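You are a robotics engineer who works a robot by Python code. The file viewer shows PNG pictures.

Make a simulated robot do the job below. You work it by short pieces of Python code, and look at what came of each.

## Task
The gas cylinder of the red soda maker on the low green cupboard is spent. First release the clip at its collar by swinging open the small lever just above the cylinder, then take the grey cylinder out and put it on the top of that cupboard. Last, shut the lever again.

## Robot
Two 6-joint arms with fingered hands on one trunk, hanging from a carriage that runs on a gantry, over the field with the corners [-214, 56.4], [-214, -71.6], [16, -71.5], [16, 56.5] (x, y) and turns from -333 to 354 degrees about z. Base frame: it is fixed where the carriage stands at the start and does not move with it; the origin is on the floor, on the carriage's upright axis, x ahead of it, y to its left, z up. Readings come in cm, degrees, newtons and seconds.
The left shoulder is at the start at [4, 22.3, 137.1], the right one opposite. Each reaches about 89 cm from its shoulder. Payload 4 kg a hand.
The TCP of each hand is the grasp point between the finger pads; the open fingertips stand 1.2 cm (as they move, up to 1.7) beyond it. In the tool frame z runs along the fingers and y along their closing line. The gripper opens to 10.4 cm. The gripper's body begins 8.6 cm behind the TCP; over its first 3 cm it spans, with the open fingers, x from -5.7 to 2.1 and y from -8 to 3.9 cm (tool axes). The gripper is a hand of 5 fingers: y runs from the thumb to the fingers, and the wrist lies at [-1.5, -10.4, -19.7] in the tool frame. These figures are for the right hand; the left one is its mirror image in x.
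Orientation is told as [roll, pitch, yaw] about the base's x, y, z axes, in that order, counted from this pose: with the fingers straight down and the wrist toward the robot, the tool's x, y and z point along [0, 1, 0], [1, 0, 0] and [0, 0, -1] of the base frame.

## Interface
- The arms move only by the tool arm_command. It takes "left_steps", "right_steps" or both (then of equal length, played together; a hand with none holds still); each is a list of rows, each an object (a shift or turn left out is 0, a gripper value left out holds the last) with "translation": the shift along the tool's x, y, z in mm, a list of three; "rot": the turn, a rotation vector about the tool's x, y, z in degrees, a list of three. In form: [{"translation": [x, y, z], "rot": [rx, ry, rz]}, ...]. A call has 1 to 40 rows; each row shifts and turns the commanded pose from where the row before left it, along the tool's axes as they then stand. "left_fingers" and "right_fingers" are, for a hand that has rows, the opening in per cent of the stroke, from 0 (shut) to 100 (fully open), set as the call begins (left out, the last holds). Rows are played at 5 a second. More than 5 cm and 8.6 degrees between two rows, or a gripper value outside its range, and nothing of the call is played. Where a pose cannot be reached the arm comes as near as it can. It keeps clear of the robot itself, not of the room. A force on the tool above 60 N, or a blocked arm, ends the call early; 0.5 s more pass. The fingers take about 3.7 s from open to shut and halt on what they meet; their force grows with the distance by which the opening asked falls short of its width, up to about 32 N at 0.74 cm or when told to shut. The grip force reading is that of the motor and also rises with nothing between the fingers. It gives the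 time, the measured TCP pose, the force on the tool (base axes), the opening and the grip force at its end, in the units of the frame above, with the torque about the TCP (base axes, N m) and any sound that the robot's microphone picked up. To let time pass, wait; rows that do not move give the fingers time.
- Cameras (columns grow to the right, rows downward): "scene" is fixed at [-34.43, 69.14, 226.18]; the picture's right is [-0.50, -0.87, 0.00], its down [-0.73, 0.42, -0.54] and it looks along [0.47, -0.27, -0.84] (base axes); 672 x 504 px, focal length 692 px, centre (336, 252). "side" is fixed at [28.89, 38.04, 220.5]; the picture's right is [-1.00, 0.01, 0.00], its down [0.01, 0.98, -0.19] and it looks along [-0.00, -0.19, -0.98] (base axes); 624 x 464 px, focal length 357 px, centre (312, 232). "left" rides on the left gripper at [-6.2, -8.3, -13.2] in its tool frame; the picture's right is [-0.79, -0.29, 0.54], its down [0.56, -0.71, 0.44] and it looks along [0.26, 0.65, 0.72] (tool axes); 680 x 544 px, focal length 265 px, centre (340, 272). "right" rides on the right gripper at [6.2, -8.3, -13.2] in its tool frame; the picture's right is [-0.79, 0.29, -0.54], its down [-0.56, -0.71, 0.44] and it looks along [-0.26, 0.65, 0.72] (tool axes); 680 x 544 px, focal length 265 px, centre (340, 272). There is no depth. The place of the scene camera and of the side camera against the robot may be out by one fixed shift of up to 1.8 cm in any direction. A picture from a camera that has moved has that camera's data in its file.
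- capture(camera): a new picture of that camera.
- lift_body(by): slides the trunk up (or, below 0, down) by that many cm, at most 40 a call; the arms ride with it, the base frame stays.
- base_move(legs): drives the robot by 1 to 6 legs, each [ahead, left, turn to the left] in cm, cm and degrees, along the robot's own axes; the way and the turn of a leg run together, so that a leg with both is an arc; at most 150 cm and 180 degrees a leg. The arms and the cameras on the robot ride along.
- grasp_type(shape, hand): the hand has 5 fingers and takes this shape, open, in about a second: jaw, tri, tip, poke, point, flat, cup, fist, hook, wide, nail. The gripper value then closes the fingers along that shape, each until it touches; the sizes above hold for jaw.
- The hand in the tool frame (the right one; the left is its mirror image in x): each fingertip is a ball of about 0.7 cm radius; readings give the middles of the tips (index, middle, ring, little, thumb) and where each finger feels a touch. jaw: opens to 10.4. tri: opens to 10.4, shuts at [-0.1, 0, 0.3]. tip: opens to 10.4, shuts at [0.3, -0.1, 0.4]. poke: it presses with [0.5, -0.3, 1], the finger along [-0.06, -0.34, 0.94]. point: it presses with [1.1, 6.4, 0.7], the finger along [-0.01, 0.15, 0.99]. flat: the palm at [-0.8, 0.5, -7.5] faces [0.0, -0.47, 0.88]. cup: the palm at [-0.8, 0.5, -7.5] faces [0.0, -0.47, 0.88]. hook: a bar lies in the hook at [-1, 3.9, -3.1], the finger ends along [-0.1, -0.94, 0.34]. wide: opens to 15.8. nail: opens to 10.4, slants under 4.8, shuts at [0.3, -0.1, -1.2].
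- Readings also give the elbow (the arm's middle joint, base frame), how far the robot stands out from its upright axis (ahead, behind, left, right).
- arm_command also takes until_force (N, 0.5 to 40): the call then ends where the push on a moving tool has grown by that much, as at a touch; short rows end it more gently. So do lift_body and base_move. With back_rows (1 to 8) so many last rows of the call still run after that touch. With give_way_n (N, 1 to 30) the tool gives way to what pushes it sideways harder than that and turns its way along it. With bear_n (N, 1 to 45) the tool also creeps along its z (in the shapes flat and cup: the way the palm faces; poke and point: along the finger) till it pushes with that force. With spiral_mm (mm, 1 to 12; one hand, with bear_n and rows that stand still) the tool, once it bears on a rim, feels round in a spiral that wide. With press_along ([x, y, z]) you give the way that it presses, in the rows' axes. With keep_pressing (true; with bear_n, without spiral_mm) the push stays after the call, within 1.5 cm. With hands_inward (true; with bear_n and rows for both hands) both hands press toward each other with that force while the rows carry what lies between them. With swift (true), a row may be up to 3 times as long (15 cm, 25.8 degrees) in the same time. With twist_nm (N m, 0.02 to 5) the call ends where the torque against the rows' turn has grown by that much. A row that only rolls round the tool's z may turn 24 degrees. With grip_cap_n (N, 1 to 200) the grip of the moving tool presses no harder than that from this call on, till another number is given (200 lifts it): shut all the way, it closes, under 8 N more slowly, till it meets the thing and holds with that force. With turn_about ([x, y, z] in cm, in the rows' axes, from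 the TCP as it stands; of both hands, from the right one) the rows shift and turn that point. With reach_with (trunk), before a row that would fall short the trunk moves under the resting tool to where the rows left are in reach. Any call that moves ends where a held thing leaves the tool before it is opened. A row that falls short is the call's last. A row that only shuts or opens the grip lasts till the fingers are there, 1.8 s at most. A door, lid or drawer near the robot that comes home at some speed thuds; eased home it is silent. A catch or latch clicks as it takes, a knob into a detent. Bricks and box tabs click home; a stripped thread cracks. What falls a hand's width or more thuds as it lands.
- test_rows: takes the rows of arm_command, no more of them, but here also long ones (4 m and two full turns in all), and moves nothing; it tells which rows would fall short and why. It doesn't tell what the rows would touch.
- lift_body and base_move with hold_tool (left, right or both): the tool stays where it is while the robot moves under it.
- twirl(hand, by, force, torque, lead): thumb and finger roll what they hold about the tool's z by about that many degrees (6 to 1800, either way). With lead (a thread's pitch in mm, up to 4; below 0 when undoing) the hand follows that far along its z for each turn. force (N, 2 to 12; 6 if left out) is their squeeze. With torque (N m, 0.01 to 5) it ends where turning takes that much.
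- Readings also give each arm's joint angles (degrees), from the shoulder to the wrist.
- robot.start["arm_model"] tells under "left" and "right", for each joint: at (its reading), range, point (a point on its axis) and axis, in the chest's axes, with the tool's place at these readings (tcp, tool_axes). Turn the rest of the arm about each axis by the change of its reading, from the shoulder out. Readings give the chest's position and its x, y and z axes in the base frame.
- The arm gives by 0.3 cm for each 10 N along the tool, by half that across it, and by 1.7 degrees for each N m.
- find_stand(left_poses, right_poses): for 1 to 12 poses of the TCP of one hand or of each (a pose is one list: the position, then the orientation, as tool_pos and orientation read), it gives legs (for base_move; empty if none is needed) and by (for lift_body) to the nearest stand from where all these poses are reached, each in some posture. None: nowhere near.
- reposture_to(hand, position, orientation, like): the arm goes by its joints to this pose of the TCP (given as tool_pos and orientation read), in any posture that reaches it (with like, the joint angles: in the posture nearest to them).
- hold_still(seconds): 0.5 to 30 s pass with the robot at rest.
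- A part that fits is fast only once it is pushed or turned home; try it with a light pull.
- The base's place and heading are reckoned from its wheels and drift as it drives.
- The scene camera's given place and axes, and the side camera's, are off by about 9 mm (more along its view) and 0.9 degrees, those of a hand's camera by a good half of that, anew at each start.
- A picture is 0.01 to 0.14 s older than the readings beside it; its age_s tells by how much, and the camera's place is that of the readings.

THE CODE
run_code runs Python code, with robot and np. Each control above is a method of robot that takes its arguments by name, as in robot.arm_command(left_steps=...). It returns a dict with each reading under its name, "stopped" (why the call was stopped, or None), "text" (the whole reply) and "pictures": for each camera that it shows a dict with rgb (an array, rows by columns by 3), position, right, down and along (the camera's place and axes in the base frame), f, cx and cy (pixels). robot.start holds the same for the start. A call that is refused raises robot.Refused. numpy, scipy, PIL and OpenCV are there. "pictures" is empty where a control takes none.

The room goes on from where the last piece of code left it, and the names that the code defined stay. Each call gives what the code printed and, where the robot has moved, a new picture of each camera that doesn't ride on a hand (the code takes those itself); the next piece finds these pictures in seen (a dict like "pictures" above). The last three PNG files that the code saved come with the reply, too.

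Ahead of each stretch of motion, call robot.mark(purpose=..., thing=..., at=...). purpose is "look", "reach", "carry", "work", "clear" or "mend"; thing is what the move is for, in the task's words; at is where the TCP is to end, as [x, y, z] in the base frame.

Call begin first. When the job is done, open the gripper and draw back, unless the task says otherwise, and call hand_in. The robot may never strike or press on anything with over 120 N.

Request:
begin()

```text
The code runs in /workdir/runs/start0.
clock: 0.0
left_tool_pos: [36.75, 34.79, 132.03]
left_orientation: [0.1, 0.0, 0.0]
left_force: [-0.6, 0.0, 0.7]
left_wrist_torque: [0.0, -0.04, 0.02]
left_finger_gap: 10.39
left_gripper_force: 0.0
left_shape: jaw
left_fingertips: [[-1.07, 5.78, 0.33], [1.02, 5.95, 0.37], [3.09, 5.94, 0.01], [5.47, 5.48, -1.81], [-0.04, -5.9, 0.23]]
left_joint angles: [27.9, 98.9, 0.0, 124.7, -88.0, 77.5, -144.8]
left_elbow: [4.27, 56.29, 143.24]
right_tool_pos: [38.16, -34.76, 129.66]
right_orientation: [0.0, -0.1, 0.0]
right_force: [-0.6, 0.1, 0.2]
right_wrist_torque: [-0.03, 0.03, -0.01]
right_finger_gap: 10.41
right_gripper_force: 0.1
right_shape: jaw
right_fingertips: [[1.12, 5.78, 0.29], [-1.0, 5.85, 0.46], [-3.09, 5.9, 0.03], [-5.48, 5.5, -1.81], [0.02, -5.87, 0.18]]
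right_joint angles: [22.1, 100.3, 0.0, 124.7, -90.3, 71.9, -143.9]
right_elbow: [4.71, -56.26, 143.9]
trunk travel left (down, up): [-62.4, 17.6]
robot x, y, heading: [-0.08, 0.24, -0.1]
stands out: [45.7, 9.4, 63.7, 63.6]
chest position: [0.06, 0.08, 137.02]
chest axes: [[1.0, 0.0, 0.0], [0.0, 1.0, 0.0], [0.0, 0.0, 1.0]]
at 0 s; pictures: scene, side
```

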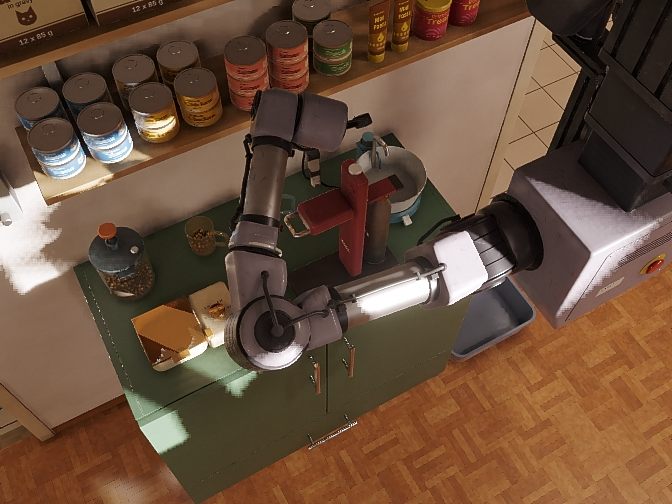

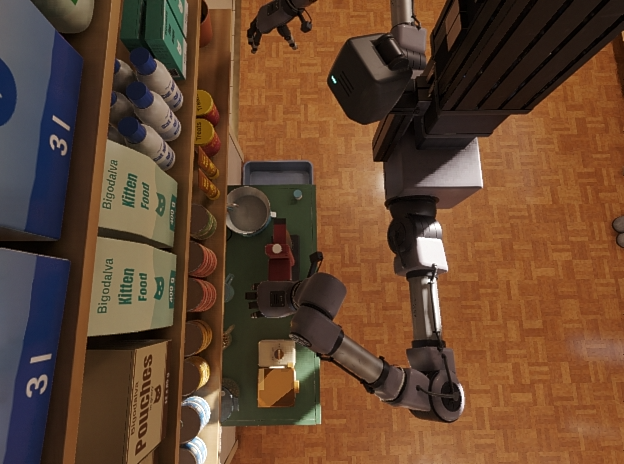

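```python
from PIL import Image
import json
print(robot.start.keys())
print(robot.start['arm_model'])
P={}
for c in ['scene','side','left','right']:
    r=robot.capture(camera=c)
    P[c]=r['pictures'][c]
    print(c,{k:v for k,v in P[c].items() if k!='rgb'})
def crop(p,box,s,name):
    im=Image.fromarray(p['rgb']).crop(box); im=im.resize((int(im.width*s),int(im.height*s)),Image.BICUBIC); im.save(name)
crop(P['scene'],(270,120,450,300),5,'a.png')
crop(P['side'],(210,170,340,310),7,'b.png')
crop(P['left'],(0,0,680,544),1.5,'c.png')
```

```text
dict_keys(['stopped', 'text', 'clock', 'left_tool_pos', 'left_orientation', 'left_force', 'left_wrist_torque', 'left_finger_gap', 'left_gripper_force', 'left_shape', 'left_fingertips', 'left_joint angles', 'left_elbow', 'right_tool_pos', 'right_orientation', 'right_force', 'right_wrist_torque', 'right_finger_gap', 'right_gripper_force', 'right_shape', 'right_fingertips', 'right_joint angles', 'right_elbow', 'trunk travel left (down, up)', 'robot x, y, heading', 'stands out', 'chest position', 'chest axes', 'pictures', 'arm_model'])
{'left': {'at': [27.87, 98.87, 0.0, 124.75, -87.97, 77.45, -144.77], 'range': [[-66.0, 170.0], [-23.0, 147.0], [0.0, 0.0], [2.0, 144.0], [-164.0, 164.0], [-115.0, 115.0], [-172.0, 172.0]], 'point': [[4.0, 15.24, 0.0], [4.0, 22.3, 0.0], [3.26, 32.5, 1.41], [4.2, 56.3, 6.11], [13.13, 53.19, 10.28], [26.36, 36.25, 14.54], [29.67, 36.25, 10.15]], 'axis': [[0.0, -1.0, 0.0], [0.884, 0.0, 0.4674], [0.0, 0.0, 0.0], [0.4618, 0.1541, -0.8735], [-0.7674, 0.5632, -0.3064], [0.4608, 0.8168, 0.3472], [-0.6019, 0.0, 0.7986]], 'slides': [False, False, False, False, False, False, False], 'tcp': [36.81, 34.75, -5.18], 'tool_axes': [[0.0001, 1.0, 0.0], [1.0, -0.0001, 0.0001], [0.0001, 0.0, -1.0]]}, 'right': {'at': [22.08,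 100.31, 0.0, 124.71, -90.28, 71.92, -143.88], 'range': [[-66.0, 170.0], [-23.0, 147.0], [0.0, 0.0], [2.0, 144.0], [-164.0, 164.0], [-115.0, 115.0], [-172.0, 172.0]], 'point': [[4.0, -15.23, 0.0], [4.0, -22.3, 0.0], [3.31, -32.46, 1.71], [4.49, -56.16, 6.85], [13.83, -53.07, 10.03], [27.69, -36.24, 12.31], [31.0, -36.24, 7.92]], 'axis': [[0.0, -1.0, 0.0], [-0.9267, 0.0, -0.3759], [0.0, 0.0, 0.0], [-0.3698, 0.1789, 0.9117], [0.8, 0.5603, 0.2146], [-0.4706, 0.8078, -0.3549], [0.6021, 0.0, -0.7984]], 'slides': [False, False, False, False, False, False, False], 'tcp': [38.14, -34.74, -7.41], 'tool_axes': [[0.0001, 1.0, 0.0001], [1.0, -0.0001, 0.0004], [0.0004, 0.0001, -1.0]]}}
scene {'position': array([-34.43,  69.14, 226.18]), 'right': array([-0.4999, -0.8661,  0.    ]), 'down': array([-0.7298,  0.4212, -0.5385]), 'along': array([ 0.4664, -0.2692, -0.8426]), 'f': 692.4, 'cx': 336.0, 'cy': 252.0, 'age_s': 0.128}
side {'position': array([ 28.89,  38.04, 220.5 ]), 'right': array([-1.    ,  0.0077,  0.    ]), 'down': array([ 0.0075,  0.9812, -0.1927]), 'along': array([-0.0015, -0.1927, -0.9813]), 'f': 357.2, 'cx': 312.0, 'cy': 232.0, 'age_s': 0.13}
left {'position': array([ 28.36,  28.45, 145.16]), 'right': array([-0.289 , -0.7892, -0.5418]), 'down': array([-0.7061,  0.5579, -0.4361]), 'along': array([ 0.6465,  0.2564, -0.7186]), 'f': 265.2, 'cx': 340.0, 'cy': 272.0, 'age_s': 0.117}
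right {'position': array([ 29.87, -28.71, 142.78]), 'right': array([ 0.2883, -0.7886,  0.5431]), 'down': array([-0.7045, -0.5589, -0.4374]), 'along': array([ 0.6485, -0.2565, -0.7167]), 'f': 265.2, 'cx': 340.0, 'cy': 272.0, 'age_s': 0.14}
at 0 s; pictures: a.png, b.png, c.png
```

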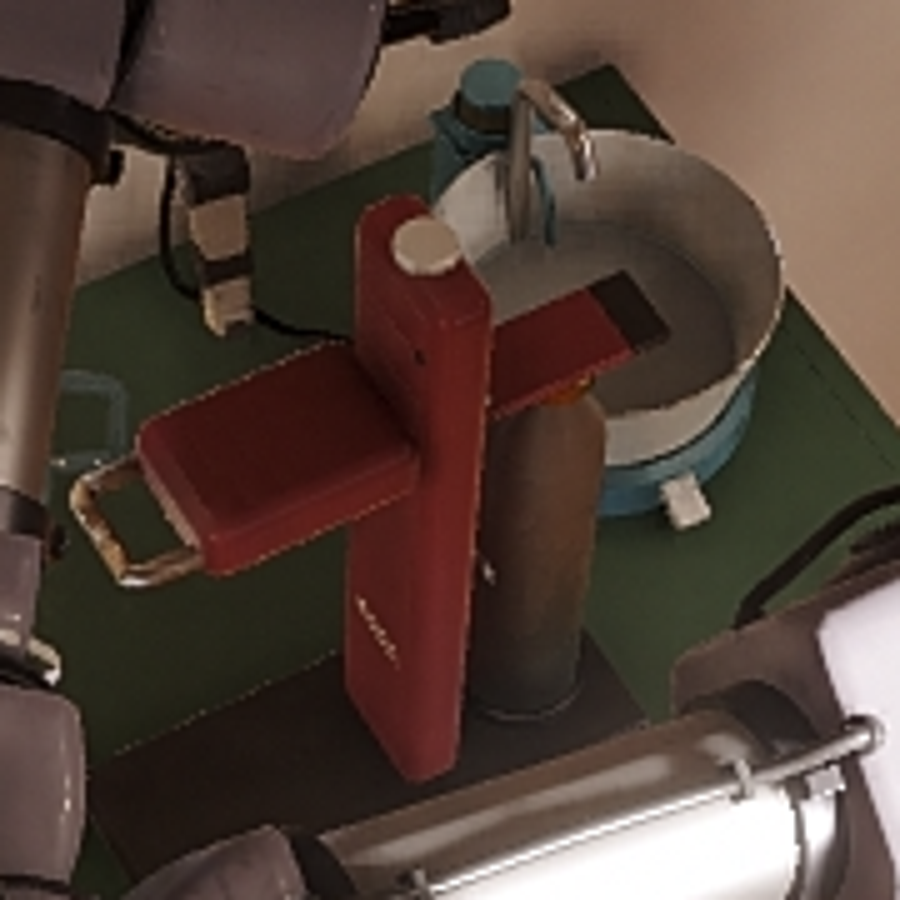

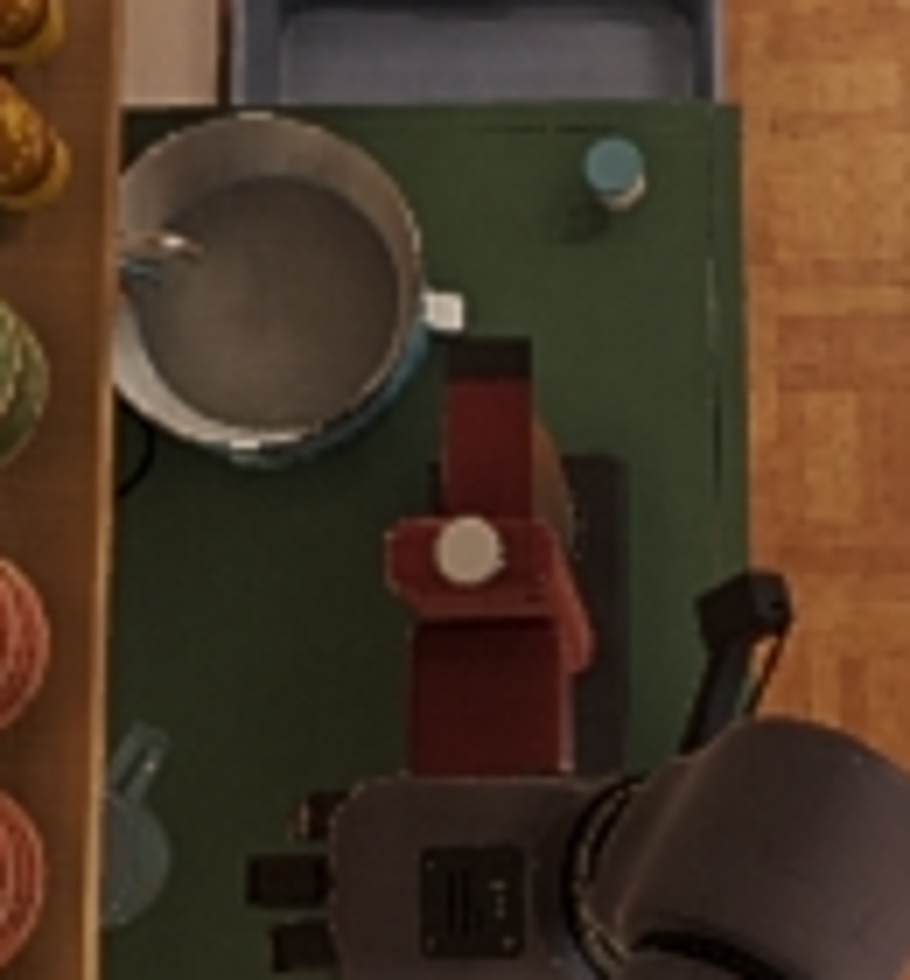

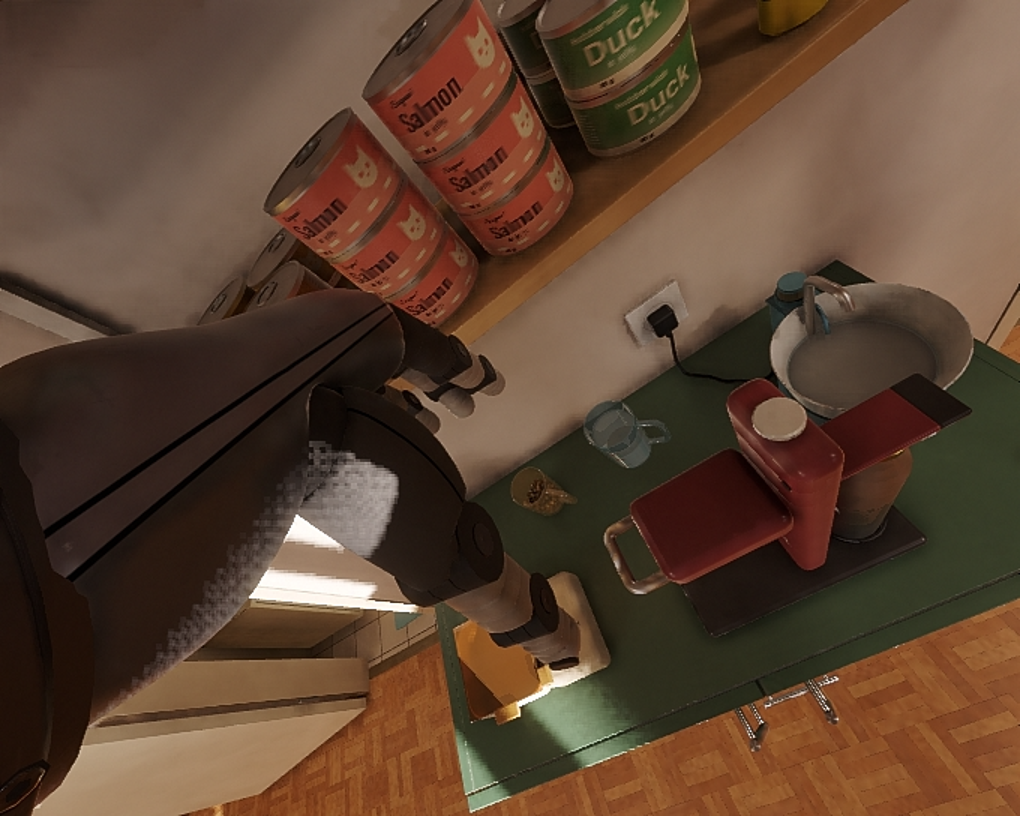

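```python
crop(P['right'],(0,0,680,544),1.5,'a.png')
crop(P['left'],(390,200,680,440),4,'b.png')
crop(P['scene'],(0,0,672,504),2,'c.png')
```

```text
at 0 s; pictures: a.png, b.png, c.png
```

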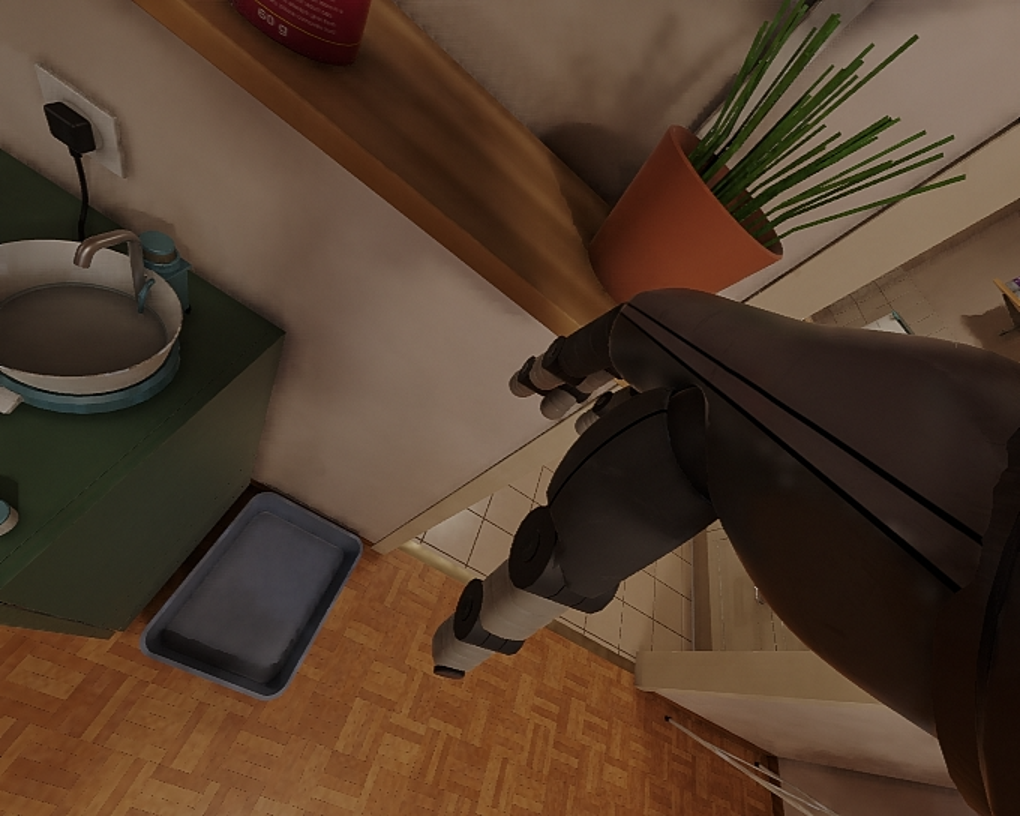

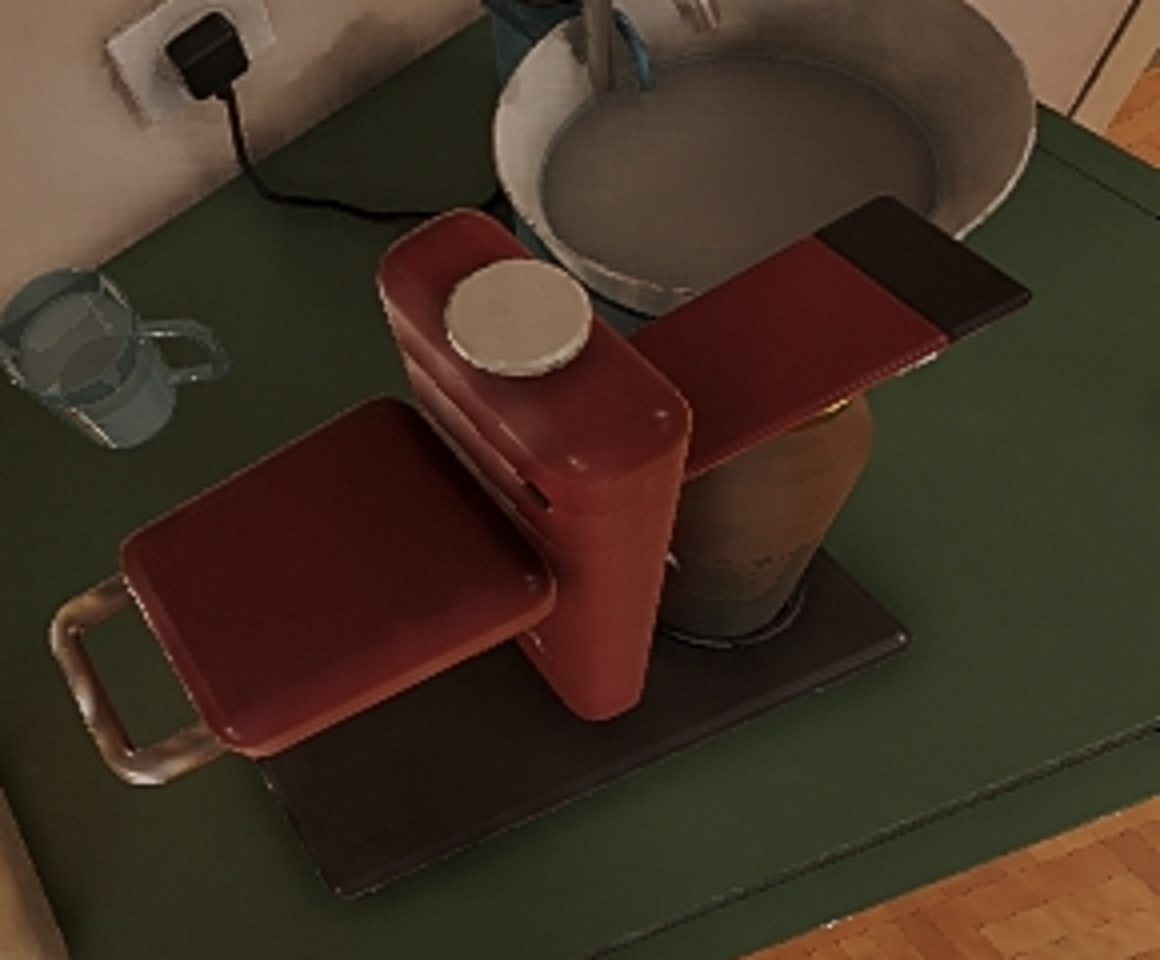

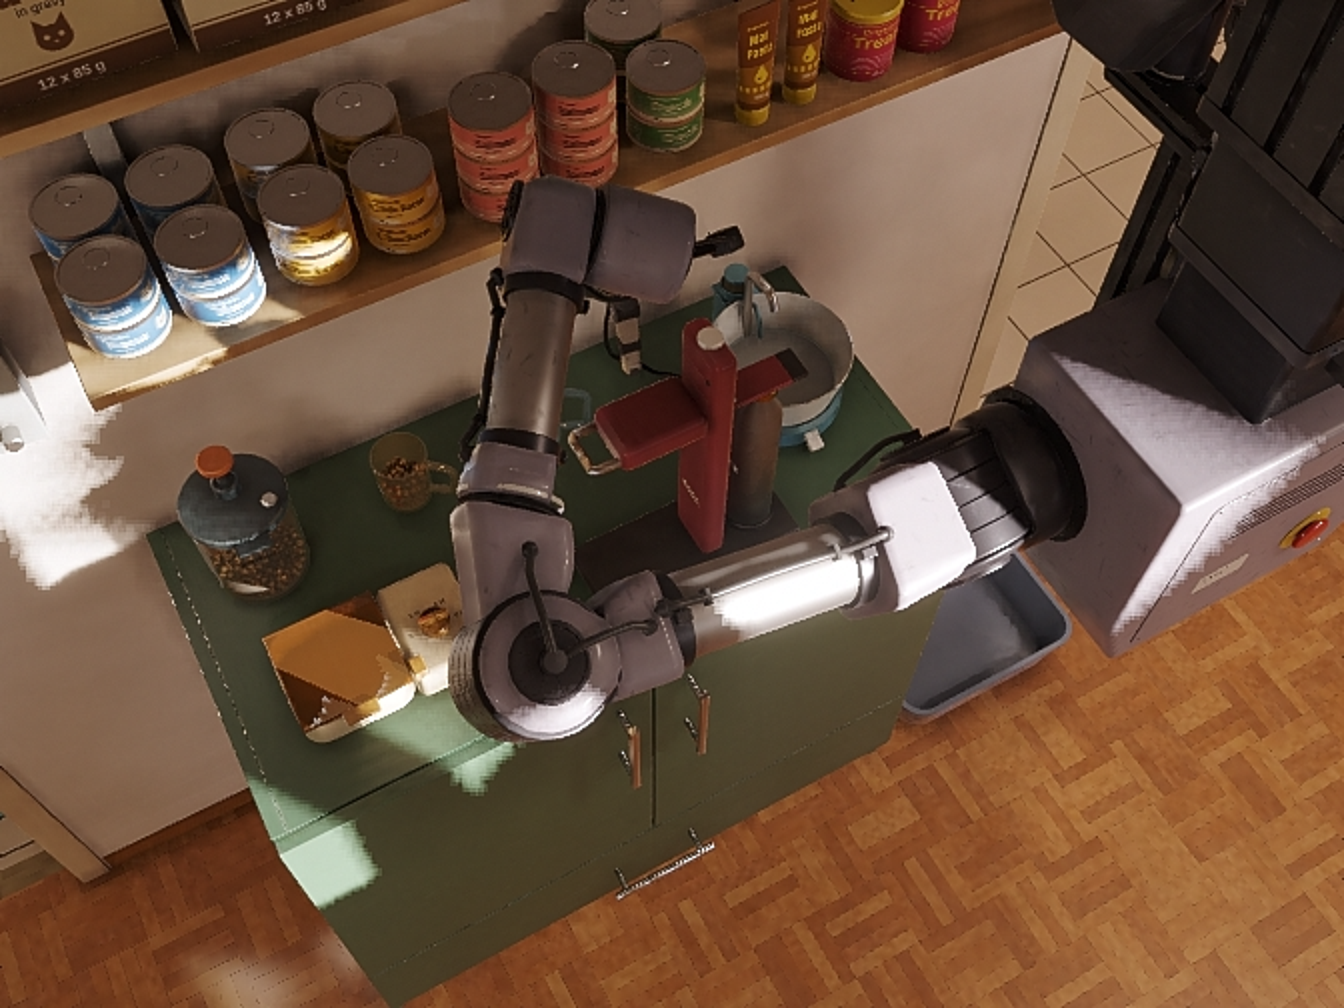

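```python
def ray(p,u,v):
    d=p['along']+p['right']*(u-p['cx'])/p['f']+p['down']*(v-p['cy'])/p['f']
    return np.array(p['position'],float),d/np.linalg.norm(d)
def tri(obs):
    A=np.zeros((3,3));b=np.zeros(3);rs=[]
    for p,u,v in obs:
        o,d=ray(p,u,v);M=np.eye(3)-np.outer(d,d);A+=M;b+=M@o;rs.append((o,M))
    X=np.linalg.solve(A,b)
    return X.round(2),[round(float(np.linalg.norm(M@(X-o))),2) for o,M in rs]
def proj(p,X):
    d=np.array(X,float)-p['position'];z=d@p['along']
    return np.array([p['cx']+p['f']*(d@p['right'])/z,p['cy']+p['f']*(d@p['down'])/z])
def onz(p,u,v,z):
    o,d=ray(p,u,v);return (o+d*(z-o[2])/d[2]).round(2)
sc=lambda x,y:(P['scene'],270+x/5,120+y/5)
sd=lambda x,y:(P['side'],210+x/7,170+y/7)
lf=lambda x,y:(P['left'],390+x/4,200+y/4)
lF=lambda x,y:(P['left'],x/1.5,y/1.5)
rF=lambda x,y:(P['right'],x/1.5,y/1.5)
pts={'tip far':[sc(625,270),sd(445,340),lf(887,195)],
'tip near':[sc(670,330),sd(531,340),lf(1031,293)],
'dark far':[sc(588,288),sd(445,378),lf(815,234)],
'dark near':[sc(634,350),sd(531,378),lf(948,337)],
'button':[sc(426,243),sd(468,549),lf(518,315)],
'base near -y':[sc(648,722),sd(625,457),lf(908,635)],
'base near +y':[lf(340,893),sd(631,820)],
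'head far+y':[sc(140,430),lf(122,548)],
'head near+y':[sc(208,542),lf(232,742)],
'cup back -y':[sc(611,64),lF(838,260),rF(286,332)],
'cup front +y':[(P['scene'],139,422),lF(471,811),(P['side'],321,424)],
'fountain cap':[sc(491,82),lF(791,282),rF(156,243)],
'switch':[sc(686,500),sd(445,310),rF(5,400)],
}
for k,o in pts.items():
    print(k,*tri(o),'| pairs',[tri([o[i],o[j]])[0] for i in range(len(o)) for j in range(i+1,len(o))])
```

```text
tip far [ 40.43  11.61 110.37] [0.27, 0.57, 0.46] | pairs [array([ 40.71,  11.62, 110.26]), array([ 39.43,  12.23, 112.02]), array([ 40.59,  11.46, 109.55])]
tip near [ 36.55  11.83 110.81] [0.18, 0.48, 0.37] | pairs [array([ 36.83,  11.78, 110.52]), array([ 35.99,  12.13, 111.71]), array([ 36.6 ,  11.84, 110.56])]
dark far [ 40.46  13.39 110.24] [0.22, 0.5, 0.44] | pairs [array([ 40.72,  13.41, 110.16]), array([ 39.46,  14.  , 111.93]), array([ 40.67,  13.16, 109.17])]
dark near [ 36.59  13.55 110.49] [0.17, 0.43, 0.36] | pairs [array([ 36.85,  13.51, 110.25]), array([ 36.02,  13.87, 111.47]), array([ 36.69,  13.43, 109.81])]
button [ 38.35  22.84 121.11] [0.22, 0.43, 0.5] | pairs [array([ 38.53,  22.97, 121.3 ]), array([ 37.32,  23.23, 122.75]), array([ 38.76,  22.51, 119.04])]
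base near -y [33.4  12.31 84.34] [0.04, 0.33, 0.35] | pairs [array([33.57, 12.37, 84.04]), array([33.24, 12.26, 84.56]), array([33.25, 12.94, 87.15])]
base near +y [ 31.94  33.56 107.32] [0.65, 0.65] | pairs [array([ 31.94,  33.56, 107.32])]
head far+y [ 41.55  33.78 112.43] [0.46, 0.46] | pairs [array([ 41.55,  33.78, 112.43])]
head near+y [ 35.38  33.89 112.35] [0.54, 0.54] | pairs [array([ 35.38,  33.89, 112.35])]
cup back -y [70.61 -9.58 82.19] [0.7, 0.22, 0.57] | pairs [array([68.61, -7.74, 85.54]), array([70.47, -9.66, 82.49]), array([70.5 , -9.53, 81.74])]
cup front +y [26.75 80.13 83.45] [1.73, 1.4, 0.75] | pairs [array([27.23, 80.17, 82.97]), array([26.43, 79.96, 87.09]), array([25.96, 81.45, 79.88])]
fountain cap [62.96  3.39 95.06] [0.84, 0.2, 0.86] | pairs [array([ 52.12,  11.18, 110.84]), array([62.81,  3.27, 95.23]), array([62.77,  3.49, 94.6 ])]
switch [43.32  3.58 83.58] [0.49, 0.57, 0.87] | pairs [array([43.61,  3.79, 84.14]), array([42.93,  3.38, 84.  ]), array([43.27,  3.78, 82.65])]
at 0 s; pictures: none, as the robot has not moved
```

```python
from scipy.spatial.transform import Rotation as Rot, Slerp
R0=np.array([[0,1,0],[1,0,0],[0,0,-1]],float).T
def ori2R(o): return Rot.from_euler('xyz',o,degrees=True).as_matrix()@R0
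def R2ori(R): return Rot.from_matrix(R@R0.T).as_euler('xyz',degrees=True)
def rows_from(poses,p0,Rr):
    rows=[];p=np.array(p0,float);R=Rr
    for q,Q in poses:
        rows.append({'translation':(R.T@(np.array(q)-p)*10).round(2).tolist(),'rot':Rot.from_matrix(R.T@Q).as_rotvec(degrees=True).round(3).tolist()})
        p=np.array(q,float);R=Q
    return rows
def line(p0,Ra,p1,Rb,step=3.0,ang=7.0,n=None):
    p0=np.array(p0,float);p1=np.array(p1,float)
    a=np.degrees(Rot.from_matrix(Ra.T@Rb).magnitude())
    if n is None: n=max(1,int(np.ceil(max(np.linalg.norm(p1-p0)/step,a/ang))))
    s=Slerp([0,1],Rot.from_matrix([Ra,Rb]))
    return [(p0+(p1-p0)*t,s(t).as_matrix()) for t in np.arange(1,n+1)/n]
# neighbours
for z in (90,92,94):
    print(z,'bowl side',onz(*sd(422,280),z),onz(*sd(250,115),z),onz(*sd(250,445),z),'right',onz(*rF(182,320),z),onz(*rF(70,393),z),'left',onz(*lf(1035,110),z),onz(*lf(495,130),z),onz(*lf(680,312),z))
for z in (83,88,90,92): print(z,'small bottle',onz(*sd(613,166),z),onz(*rF(-8,512),z))
print('cup corner',onz(*sd(740,103),83))
print('shelf', tri([(P['scene'],95/2,405/2),(P['side'],184,464)]))
for z in (120,125,130): print(z,onz(P['scene'],95/2,402/2,z),onz(P['side'],217,300,z),onz(*lF(700,140),z),onz(*rF(380,170),z))
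print('cyl base',onz(*sc(525,720),84.3),onz(*lf(730,647),84.3))
s=robot.start
p0=np.array(s['right_tool_pos']);Ra=ori2R(s['right_orientation'])
Rg=ori2R([90,0,0]);print(Rg.round(2))
poses=line(p0,Ra,[38,3,105],Rg)+[([38.5,12,108],Rg),([38.5,14,115],Rg),([38.5,19,118],Rg),([38.5,5,108],Rg),([38.5,17,99],Rg),([33,5,98],Rg)]
print(robot.test_rows(right_steps=rows_from(poses,p0,Ra))['text'])
```

```text
90 bowl side [44.35  3.84 90.  ] [53.87 -5.52 90.  ] [53.35 12.82 90.  ] right [57.88 -3.14 90.  ] [44.32 -2.87 90.  ] left [46.88 -4.23 90.  ] [59.11  9.65 90.  ] [46.66 10.39 90.  ]
92 bowl side [44.11  4.37 92.  ] [53.48 -4.85 92.  ] [52.98 13.21 92.  ] right [56.82 -4.11 92.  ] [43.77 -3.85 92.  ] left [46.21 -3.04 92.  ] [58.   10.33 92.  ] [46.   11.04 92.  ]
94 bowl side [43.87  4.89 94.  ] [53.1  -4.18 94.  ] [52.6  13.59 94.  ] right [55.76 -5.07 94.  ] [43.23 -4.83 94.  ] left [45.54 -1.86 94.  ] [56.88 11.01 94.  ] [45.33 11.7  94.  ]
83 small bottle [34.34 -4.64 83.  ] [33.32 -4.45 83.  ]
88 small bottle [34.14 -3.09 88.  ] [33.04 -6.48 88.  ]
90 small bottle [34.06 -2.47 90.  ] [32.92 -7.29 90.  ]
92 small bottle [33.99 -1.85 92.  ] [32.8 -8.1 92. ]
cup corner [27.04 -8.36 83.  ]
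shelf (array([ 61.31,  77.54, 120.64]), [0.39, 0.39])
120 [ 61.9   77.16 120.  ] [ 55.14  37.25 120.  ] [ 64.58  10.18 120.  ] [ 65.01 -16.62 120.  ]
125 [ 57.36  76.78 125.  ] [ 53.83  37.29 125.  ] [ 57.39  13.81 125.  ] [ 57.3  -19.28 125.  ]
130 [ 52.83  76.41 130.  ] [ 52.53  37.33 130.  ] [ 50.19  17.44 130.  ] [ 49.59 -21.93 130.  ]
cyl base [36.45 17.4  84.3 ] [35.36 17.26 84.3 ]
[[ 0.  1.  0.]
 [ 0.  0.  1.]
 [ 1.  0. -0.]]
right hand would fall short: row 3, 15, 16, 17, 18, 19, 20, 21, 22 (row 3: the arm can't take that pose from this posture; short by 2.7 cm and 6.0 degrees; the last pose is in reach with the trunk moved by 10.0 cm; with reach_with the robot looks for a place from which the rows are in reach)
right fingertips at the last pose, as now bent (base frame): [[38.7, 5.3, 99.1], [38.8, 5.4, 97.0], [38.8, 5.0, 94.9], [38.4, 3.2, 92.5], [27.0, 5.2, 98.1]]
at 0 s; pictures: scene, side
```

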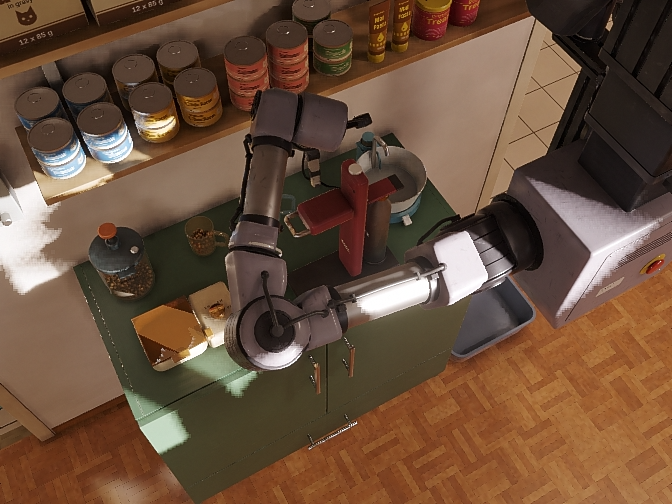

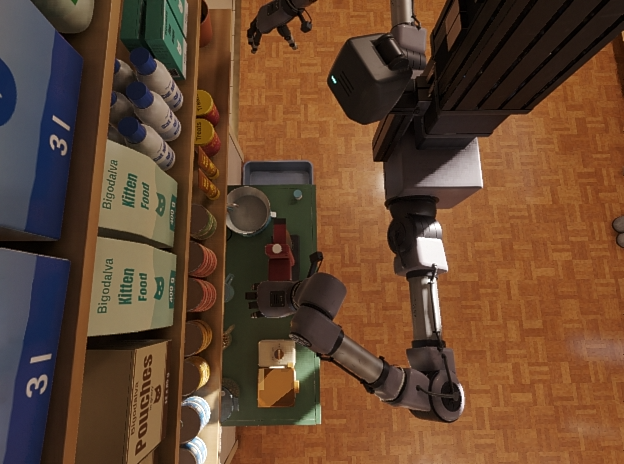

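```python
from scipy.optimize import least_squares
AM=robot.start['arm_model']
def fk(h,q):
    m=AM[h];R=np.eye(3);t=np.zeros(3);J=[]
    for i in range(7):
        pt=np.array(m['point'][i]);J.append(R@pt+t)
        ax=np.array(m['axis'][i])
        if np.linalg.norm(ax)<.5: continue
        Ri=Rot.from_rotvec(ax/np.linalg.norm(ax)*np.radians(q[i]-m['at'][i])).as_matrix()
        t=t+R@(pt-Ri@pt);R=R@Ri
    return R@np.array(m['tcp'])+t,R@np.array(m['tool_axes']).T,np.array(J)
idx=[0,1,3,4,5,6]
def ik(h,p,R,q0,chest=(0,0,137),yaw=0,lim=True):
    C=Rot.from_euler('z',yaw,degrees=True).as_matrix()
    p=C.T@(np.array(p)-np.array(chest));R=C.T@R
    rg=np.array(AM[h]['range'])[idx]
    def full(x):
        q=np.zeros(7);q[idx]=x;return q
    def f(x):
        a,B,_=fk(h,full(x));return np.r_[a-p,Rot.from_matrix(B.T@R).as_rotvec()*25]
    x0=np.clip(np.array(q0)[idx],rg[:,0]+.01,rg[:,1]-.01)
    r=least_squares(f,x0,bounds=(rg[:,0],rg[:,1]) if lim else (-np.inf,np.inf))
    q=full(r.x)
    return q,np.linalg.norm(r.fun),(C@fk(h,q)[2].T).T+np.array(chest)
np.set_printoptions(suppress=True,precision=1,linewidth=200)
q=s['right_joint angles']
for p,R in poses:
    q,e,J=ik('right',p,R,q);print(np.array(p),q,round(e,1),'elbow',J[3],'wrist',J[5])
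print(robot.find_stand(right_poses=[list(map(float,p))+[90,0,0] for p,R in poses[-7:]])['text'])
```

```text
[ 38.1 -32.4 128.1] [  24.2   91.3    0.   126.4  -93.1   76.2 -140.2] 0.0 elbow [  6.4 -56.7 138.9] wrist [ 27.7 -35.8 147.6]
[ 38.1 -30.  126.6] [  20.2   91.2    0.   128.   -92.7   70.4 -136. ] 0.2 elbow [  6.6 -56.7 138.7] wrist [ 27.8 -35.2 145.7]
[ 38.1 -27.7 125. ] [  15.5   91.3    0.   129.5  -92.9   63.6 -131.9] 0.3 elbow [  6.7 -56.7 138.6] wrist [ 27.9 -34.6 143.6]
[ 38.1 -25.3 123.5] [  10.2   91.8    0.   131.   -93.8   55.8 -128.1] 0.3 elbow [  6.8 -56.7 138.6] wrist [ 27.9 -34.  141.2]
[ 38.1 -23.  122. ] [   4.1   92.6    0.   132.3  -95.3   46.9 -124.3] 0.0 elbow [  6.9 -56.7 138.8] wrist [ 27.7 -33.6 138.6]
[ 38.1 -20.6 120.4] [   5.9   78.1    0.   133.2 -101.1   54.4 -123.7] 0.0 elbow [  7.7 -56.  130.2] wrist [ 27.6 -32.8 136. ]
[ 38.1 -18.2 118.9] [   3.9   69.     0.   133.6 -105.1   55.4 -123.6] 0.0 elbow [  7.9 -54.4 124.9] wrist [ 27.6 -31.9 133.2]
[ 38.1 -15.9 117.3] [   1.2   59.9    0.   133.4 -108.5   55.5 -125.1] 0.0 elbow [  7.4 -52.1 119.8] wrist [ 27.6 -30.9 130.2]
[ 38.1 -13.5 115.8] [  -1.9   50.4    0.   132.4 -111.1   55.4 -128.6] 0.0 elbow [  6.3 -48.8 115. ] wrist [ 27.6 -29.7 127.1]
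[ 38.1 -11.2 114.2] [  -5.2   40.4    0.   130.6 -112.5   55.  -134.2] 0.0 elbow [  4.6 -44.6 110.6] wrist [ 27.6 -28.4 124. ]
[ 38.   -8.8 112.7] [  -8.4   30.2    0.   127.9 -112.6   54.5 -141.6] 0.0 elbow [  2.6 -39.6 107.1] wrist [ 27.6 -26.9 120.7]
[ 38.   -6.4 111.2] [ -11.4   20.1    0.   124.2 -111.4   54.1 -150.4] 0.0 elbow [  0.6 -34.2 104.7] wrist [ 27.6 -25.2 117.3]
[ 38.   -4.1 109.6] [ -14.    10.7    0.   119.6 -108.8   54.  -160. ] 0.0 elbow [ -1.2 -28.7 103.4] wrist [ 27.6 -23.4 113.9]
[ 38.   -1.7 108.1] [ -16.     2.1    0.   114.2 -105.3   54.2 -169.8] 0.0 elbow [ -2.5 -23.6 103.1] wrist [ 27.6 -21.4 110.5]
[ 38.    0.6 106.5] [ -16.5   -3.9    0.   110.7 -105.3   55.4 -172. ] 1.5 elbow [ -2.8 -20.  103.2] wrist [ 27.8 -19.2 108.6]
[ 38.   3. 105.] [ -16.6   -8.7    0.   107.5 -106.    56.6 -172. ] 3.4 elbow [ -2.8 -17.1 103.5] wrist [ 28.1 -17.2 107.2]
[ 38.5  12.  108. ] [ -13.9  -23.     0.   106.4 -119.4   62.9 -172. ] 4.2 elbow [ -0.7  -8.9 105.5] wrist [ 30.2 -10.3 109.6]
[ 38.5  14.  115. ] [  -9.6  -23.     0.   108.9 -117.3   66.8 -171.1] 5.4 elbow [  1.7  -8.9 105.3] wrist [ 31.8 -11.1 112.9]
[ 38.5  19.  118. ] [  -2.4  -23.     0.   106.6 -119.8   70.8 -166. ] 9.9 elbow [  5.7  -8.9 105.2] wrist [ 35.1 -10.3 115.5]
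[ 38.5   5.  108. ] [ -15.8  -13.5    0.   109.3 -109.4   58.5 -172. ] 2.2 elbow [ -2.2 -14.3 104. ] wrist [ 28.5 -15.3 108.9]
[38.5 17.  99. ] [ -10.8  -23.     0.    93.3 -123.6   59.4 -172. ] 8.9 elbow [  1.   -8.9 105.3] wrist [ 32.2  -7.2 104.5]
[33  5 98] [ -23.   -10.4    0.   106.9 -111.    57.8 -172. ] 7.5 elbow [ -6.5 -16.1 104.7] wrist [ 24.6 -16.  104.4]
legs: [[-7.5, 15.0, 0.0]]
by: 0.0
at 0 s; pictures: scene, side
```

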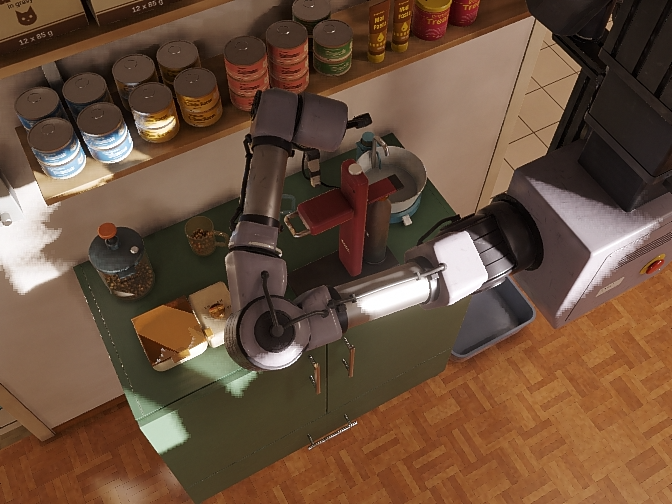

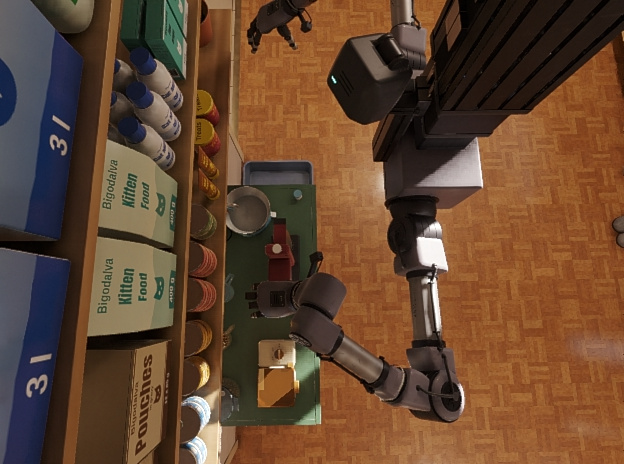

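```python
rg=np.array(AM['right']['range'])
def margin(q): return np.min(np.minimum(q-rg[:,0],rg[:,1]-q)[idx])
work=[([38.5,3,106],Rg),([38.5,12,108],Rg),([38.5,19,119],Rg),([38.5,17,98],Rg),([38.5,17,98],ori2R([90,0,-25])),([33,5,97],ori2R([90,0,-25])),([33,5,97],Rg)]
res=[]
for cx in (-5,-12,-20):
  for cy in (10,18,26):
    for cz in (137,127,120,112):
        q=np.array([0,20,0,110,-100,55,-160.]);ms=[];es=[];el=[]
        for p,R in work:
            q,e,J=ik('right',p,R,q,(cx,cy,cz));ms.append(margin(q));es.append(e);el.append(J[3][2])
        res.append((min(ms),cx,cy,cz,max(es),min(el),q))
for r in sorted(res,key=lambda r:-r[0])[:25]: print(np.array(r[:6]),r[6])
```

```text
[ 15.5 -20.   18.  112.    0.   79.5] [  14.2   21.     0.    96.9  -84.5   53.4 -153.9]
[ 12.5 -12.   18.  112.    0.   78.2] [   0.6   28.7    0.   112.4  -80.2   45.5 -151.3]
[  9.9 -20.   26.  112.    0.   79.7] [  13.1   32.3    0.    91.5  -68.4   53.5 -162.1]
[  7.   -5.   18.  112.    2.2  77.8] [ -14.    38.     0.   124.4  -72.5   34.5 -155.8]
[  4.8 -12.   26.  112.    0.   78.9] [  -4.5   43.9    0.   107.9  -55.4   41.3 -167.2]
[  2.6 -12.   18.  120.    0.   86.1] [  -4.5   21.6    0.   103.4  -75.3   48.6 -169.4]
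[  1.7 -20.   18.  120.    0.   86.4] [   9.5   16.8    0.    88.3  -79.1   53.9 -170.3]
[  0.  -20.   10.  120.    0.   85.5] [   9.7    5.1    0.    90.8  -92.8   53.7 -166.9]
[  0.   -5.   18.  137.    7.6 102.5] [ -17.4   18.2    0.    99.8  -83.7   48.4 -172. ]
[  0.   -5.   18.  127.    3.3  92.5] [ -17.8   22.4    0.   108.8  -76.4   45.9 -172. ]
[  0.   -5.   18.  120.    0.3  85.5] [ -17.7   26.8    0.   114.9  -70.6   42.3 -172. ]
[  0.   -5.   26.  137.    9.3 103.1] [ -17.7   29.8    0.    97.   -72.7   47.  -172. ]
[  0.   -5.   26.  127.    5.8  93.3] [ -18.3   36.5    0.   106.   -63.8   43.3 -172. ]
[  0.   -5.   26.  120.    3.9  86.6] [ -18.2   42.8    0.   112.4  -56.7   38.7 -172. ]
[  0.   -5.   26.  112.    0.9  80.2] [ -33.6  100.3    0.   119.  -130.   -38.1  -65.1]
[  0.  -12.   10.  137.    6.5 102.6] [  -6.6    4.6    0.    91.   -96.    51.5 -172. ]
[  0.  -12.   10.  127.    2.7  92.6] [  -5.5    5.3    0.    98.6  -91.2   52.3 -172. ]
[  0.  -12.   18.  137.    7.2 102.7] [  -6.9   15.7    0.    90.1  -85.1   50.7 -172. ]
[  0.  -12.   18.  127.    2.6  92.9] [  -6.    18.7    0.    97.7  -78.5   50.2 -172. ]
[  0.  -12.   26.  137.    8.5 102.5] [  -7.    26.1    0.    87.2  -75.    51.  -172. ]
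[  0.  -12.   26.  127.    4.4  92.5] [  -6.4   31.1    0.    95.   -66.9   49.7 -172. ]
[  0.  -12.   26.  120.    1.7  85.7] [  -5.9   35.6    0.   100.5  -60.8   47.1 -172. ]
[  0.  -20.   10.  137.    7.1 102.5] [   5.1    3.6    0.    79.   -97.2   51.  -172. ]
[  0.  -20.   10.  127.    2.7  92.6] [   7.1    4.2    0.    85.3  -92.4   52.9 -172. ]
[  0.  -20.   18.  137.    7.4 102.7] [   4.9   13.2    0.    78.1  -87.7   52.3 -172. ]
at 0 s; pictures: none, as the robot has not moved
```

```python
import time
t0=time.time()
work=[([38.5,3,106],Rg),([38.5,19,119],Rg),([38.5,17,98],Rg),([33,5,97],Rg)]
res=[]
for yaw in (-30,0,30,60,90):
 for cx in (-5,-20):
  for cy in (-30,-15,0,15,30):
    for cz in (137,120):
        q=np.array([0,20,0,110,-100,55,-160.]);ms=[];es=[];el=[]
        for p,R in work:
            q,e,J=ik('right',p,R,q,(cx,cy,cz),yaw);ms.append(margin(q));es.append(e);el.append(J[3][2])
            if e>1: break
        if max(es)<1: res.append((min(ms),cx,cy,cz,yaw,max(es),min(el),q))
for r in sorted(res,key=lambda r:-r[0])[:25]: print(np.array(r[:7]),r[7])
print(time.time()-t0)
```

```text
[  6.5 -20.  -15.  120.   30.    0.   85.7] [   1.     3.6    0.   103.  -117.1   26.  -146.4]
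[  6. -20.   0. 120.  30.   0.  87.] [ -14.8   29.8    0.   110.5  -74.9   13.3 -166. ]
[  4.1 -20.  -30.  137.   90.    0.5 110.4] [ -37.2   38.3    0.    86.4  -93.4  -50.6 -123.7]
[  3.2 -20.   15.  120.    0.    0.   87.4] [   9.6   12.5    0.    89.5  -84.3   53.6 -168.6]
[  2.7  -5.   15.  120.    0.    0.   85.7] [ -16.6   19.9    0.   115.5  -78.4   45.  -169.3]
[  0.5  -5.   30.  120.  -30.    0.   87.7] [  15.6    3.8    0.    82.9  -87.2   83.6 -171.5]
2.9027557373046875
at 0 s; pictures: none, as the robot has not moved
```

```python
ch=np.array([-18,17,112.])
q=np.array(s['right_joint angles']);pp=p0+ch-np.array([0,0,137])
path=line(pp,Ra,[31,0,104],Rg)+[([32,12.5,107.5],Rg),([32,19,118],Rg),([36,4,104],Rg),([38.5,17,98],Rg),([38.5,7,99],Rg),([33,5,97],Rg),([38.5,17,98],ori2R([90,0,-20])),([33,5,97],ori2R([90,0,-20])),([38.5,19,120],Rg),([38.5,19,120],ori2R([50,0,0]))]
for p,R in path:
    q,e,J=ik('right',p,R,q,ch);print(np.array(p),q,round(e,1),'elbow',J[3],'wrist',J[5])
```

```text
[ 21.  -16.4 104.6] [  23.8   93.9    0.   122.7  -89.4   73.5 -143.4] 0.0 elbow [-12.2 -39.6 115.4] wrist [ 10.5 -20.3 124. ]
[ 21.8 -15.  104.6] [  24.1   89.3    0.   120.8  -88.    73.1 -142.5] 0.1 elbow [-11.1 -39.7 112.9] wrist [ 11.5 -21.1 123.4]
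[ 22.7 -13.7 104.5] [  21.6   88.3    0.   119.1  -84.8   68.4 -141.8] 0.2 elbow [-10.8 -39.7 112.2] wrist [ 12.4 -21.9 122.5]
[ 23.5 -12.3 104.5] [  18.7   87.4    0.   117.7  -81.4   63.1 -141.7] 0.3 elbow [-10.6 -39.7 111.5] wrist [ 13.3 -22.6 121.4]
[ 24.3 -10.9 104.4] [  15.3   86.4    0.   116.5  -77.7   57.4 -142. ] 0.3 elbow [-10.5 -39.6 110.7] wrist [ 14.2 -23.2 119.9]
[ 25.2  -9.6 104.4] [  11.6   85.4    0.   115.8  -73.6   51.3 -143.2] 0.2 elbow [-10.5 -39.6 109.9] wrist [ 14.9 -23.7 118.2]
[ 26.   -8.2 104.3] [  12.    78.7    0.   114.9  -74.    51.1 -142.3] 0.0 elbow [ -9.6 -39.  106. ] wrist [ 15.5 -24.  116.3]
[ 26.8  -6.8 104.3] [  13.3   70.7    0.   113.8  -75.5   52.2 -141. ] 0.0 elbow [ -8.4 -37.8 101.6] wrist [ 16.4 -23.9 114.2]
[ 27.7  -5.5 104.2] [  13.6   63.9    0.   112.7  -76.1   51.7 -140.5] 0.0 elbow [ -7.5 -36.2  98. ] wrist [ 17.2 -23.6 112. ]
[ 28.5  -4.1 104.2] [  13.6   57.2    0.   111.6  -76.4   50.9 -140.4] 0.0 elbow [ -6.7 -34.2  94.6] wrist [ 18.  -23.1 109.7]
[ 29.3  -2.7 104.1] [  13.4   50.4    0.   110.4  -76.6   50.  -140.7] 0.0 elbow [ -6.  -31.8  91.4] wrist [ 18.9 -22.2 107.4]
[ 30.2  -1.4 104.1] [  13.1   43.6    0.   109.   -76.6   48.9 -141.6] 0.0 elbow [ -5.4 -29.   88.4] wrist [ 19.7 -21.1 104.9]
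[ 31.   0. 104.] [  12.9   36.6    0.   107.5  -76.4   47.9 -142.9] 0.0 elbow [ -4.9 -25.8  85.7] wrist [ 20.6 -19.7 102.5]
[ 32.   12.5 107.5] [  23.3   11.6    0.   113.2 -109.    61.4 -125.1] 0.0 elbow [  2.1 -12.2  82.2] wrist [ 21.6  -7.2 106. ]
[ 32  19 118] [  39.9   -2.5    0.   115.  -126.4   76.1 -111.1] 0.0 elbow [10.4 -3.8 87.6] wrist [ 21.6  -0.7 116.5]
[ 36   4 104] [  22.4   23.4    0.    99.6  -89.2   55.5 -141. ] 0.0 elbow [  0.8 -19.   84. ] wrist [ 25.6 -15.7 102.5]
[38.5 17.  98. ] [  21.    -1.1    0.    93.5 -108.5   56.9 -150.2] 0.0 elbow [ 1.2 -4.6 81. ] wrist [28.1 -2.7 96.5]
[38.5  7.  99. ] [  21.6   14.9    0.    92.4  -92.3   56.  -150.8] 0.0 elbow [  1.1 -14.1  82.2] wrist [ 28.1 -12.7  97.5]
[33  5 97] [  11.2   21.     0.   101.5  -85.9   52.1 -151.9] 0.0 elbow [ -4.8 -17.7  81.1] wrist [ 22.6 -14.7  95.5]
[38.5 17.  98. ] [  12.    -7.6    0.   108.  -133.2   45.2 -135.5] 0.0 elbow [-3.9 -0.8 79.3] wrist [21.9  2.  96.5]
[33  5 97] [   2.8   22.     0.   116.  -112.7   34.3 -127.1] 0.0 elbow [ -9.4 -18.2  80.3] wrist [ 16.4 -10.   95.5]
[ 38.5  19.  120. ] [  47.8   -2.2    0.   100.  -124.6   71.6 -116.9] 0.0 elbow [13.5 -4.  91.1] wrist [ 28.1  -0.7 118.5]
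[ 38.5  19.  120. ] [  68.    -5.4    0.    93.  -145.8  107.  -131.1] 0.0 elbow [ 18.9  -2.  102. ] wrist [ 28.1   2.9 131.5]
at 0 s; pictures: none, as the robot has not moved
```

```python
robot.mark(purpose="reach",thing="small lever above the cylinder",at=[31,0,104])
r=robot.base_move(legs=[[-18,17,0]]);print(r['text'])
def cap(cs=('scene','side','left','right')):
    return {c:robot.capture(camera=c)['pictures'][c] for c in cs}
P1=cap()
crop(P1['left'],(440,60,680,300),4,'a.png')
crop(P1['right'],(0,0,680,544),1.5,'b.png')
crop(P1['side'],(210,170,340,330),6,'c.png')
```

```text
clock: 2.0
left_tool_pos: [18.6, 51.65, 131.88]
left_orientation: [0.1, 0.0, 0.0]
left_force: [0.2, 0.2, -0.8]
left_wrist_torque: [0.03, 0.02, 0.0]
left_finger_gap: 10.36
left_gripper_force: 0.0
left_shape: jaw
left_fingertips: [[-1.07, 5.78, 0.33], [1.02, 5.95, 0.37], [3.09, 5.94, 0.01], [5.47, 5.48, -1.81], [-0.04, -5.9, 0.23]]
left_joint angles: [27.9, 98.8, 0.0, 124.8, -88.0, 77.5, -144.8]
left_elbow: [-14.28, 73.39, 143.3]
right_tool_pos: [19.87, -17.87, 129.69]
right_orientation: [0.0, -0.1, 0.0]
right_force: [-0.2, 0.6, 0.7]
right_wrist_torque: [0.01, 0.0, 0.0]
right_finger_gap: 10.41
right_gripper_force: 0.0
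right_shape: jaw
right_fingertips: [[1.12, 5.78, 0.29], [-1.0, 5.85, 0.46], [-3.09, 5.9, 0.03], [-5.48, 5.5, -1.81], [0.02, -5.87, 0.18]]
right_joint angles: [22.1, 100.3, 0.0, 124.7, -90.3, 71.9, -143.9]
right_elbow: [-13.6, -39.26, 144.14]
trunk travel left (down, up): [-62.4, 17.6]
robot x, y, heading: [-18.1, 16.6, -0.1]
stands out: [45.7, 9.4, 63.7, 63.6]
chest position: [-18.29, 16.92, 137.1]
chest axes: [[1.0, 0.0, -0.0001], [0.0, 1.0, -0.0001], [0.0001, 0.0001, 1.0]]
at 2 s; pictures: scene, side, a.png, b.png, c.png
```

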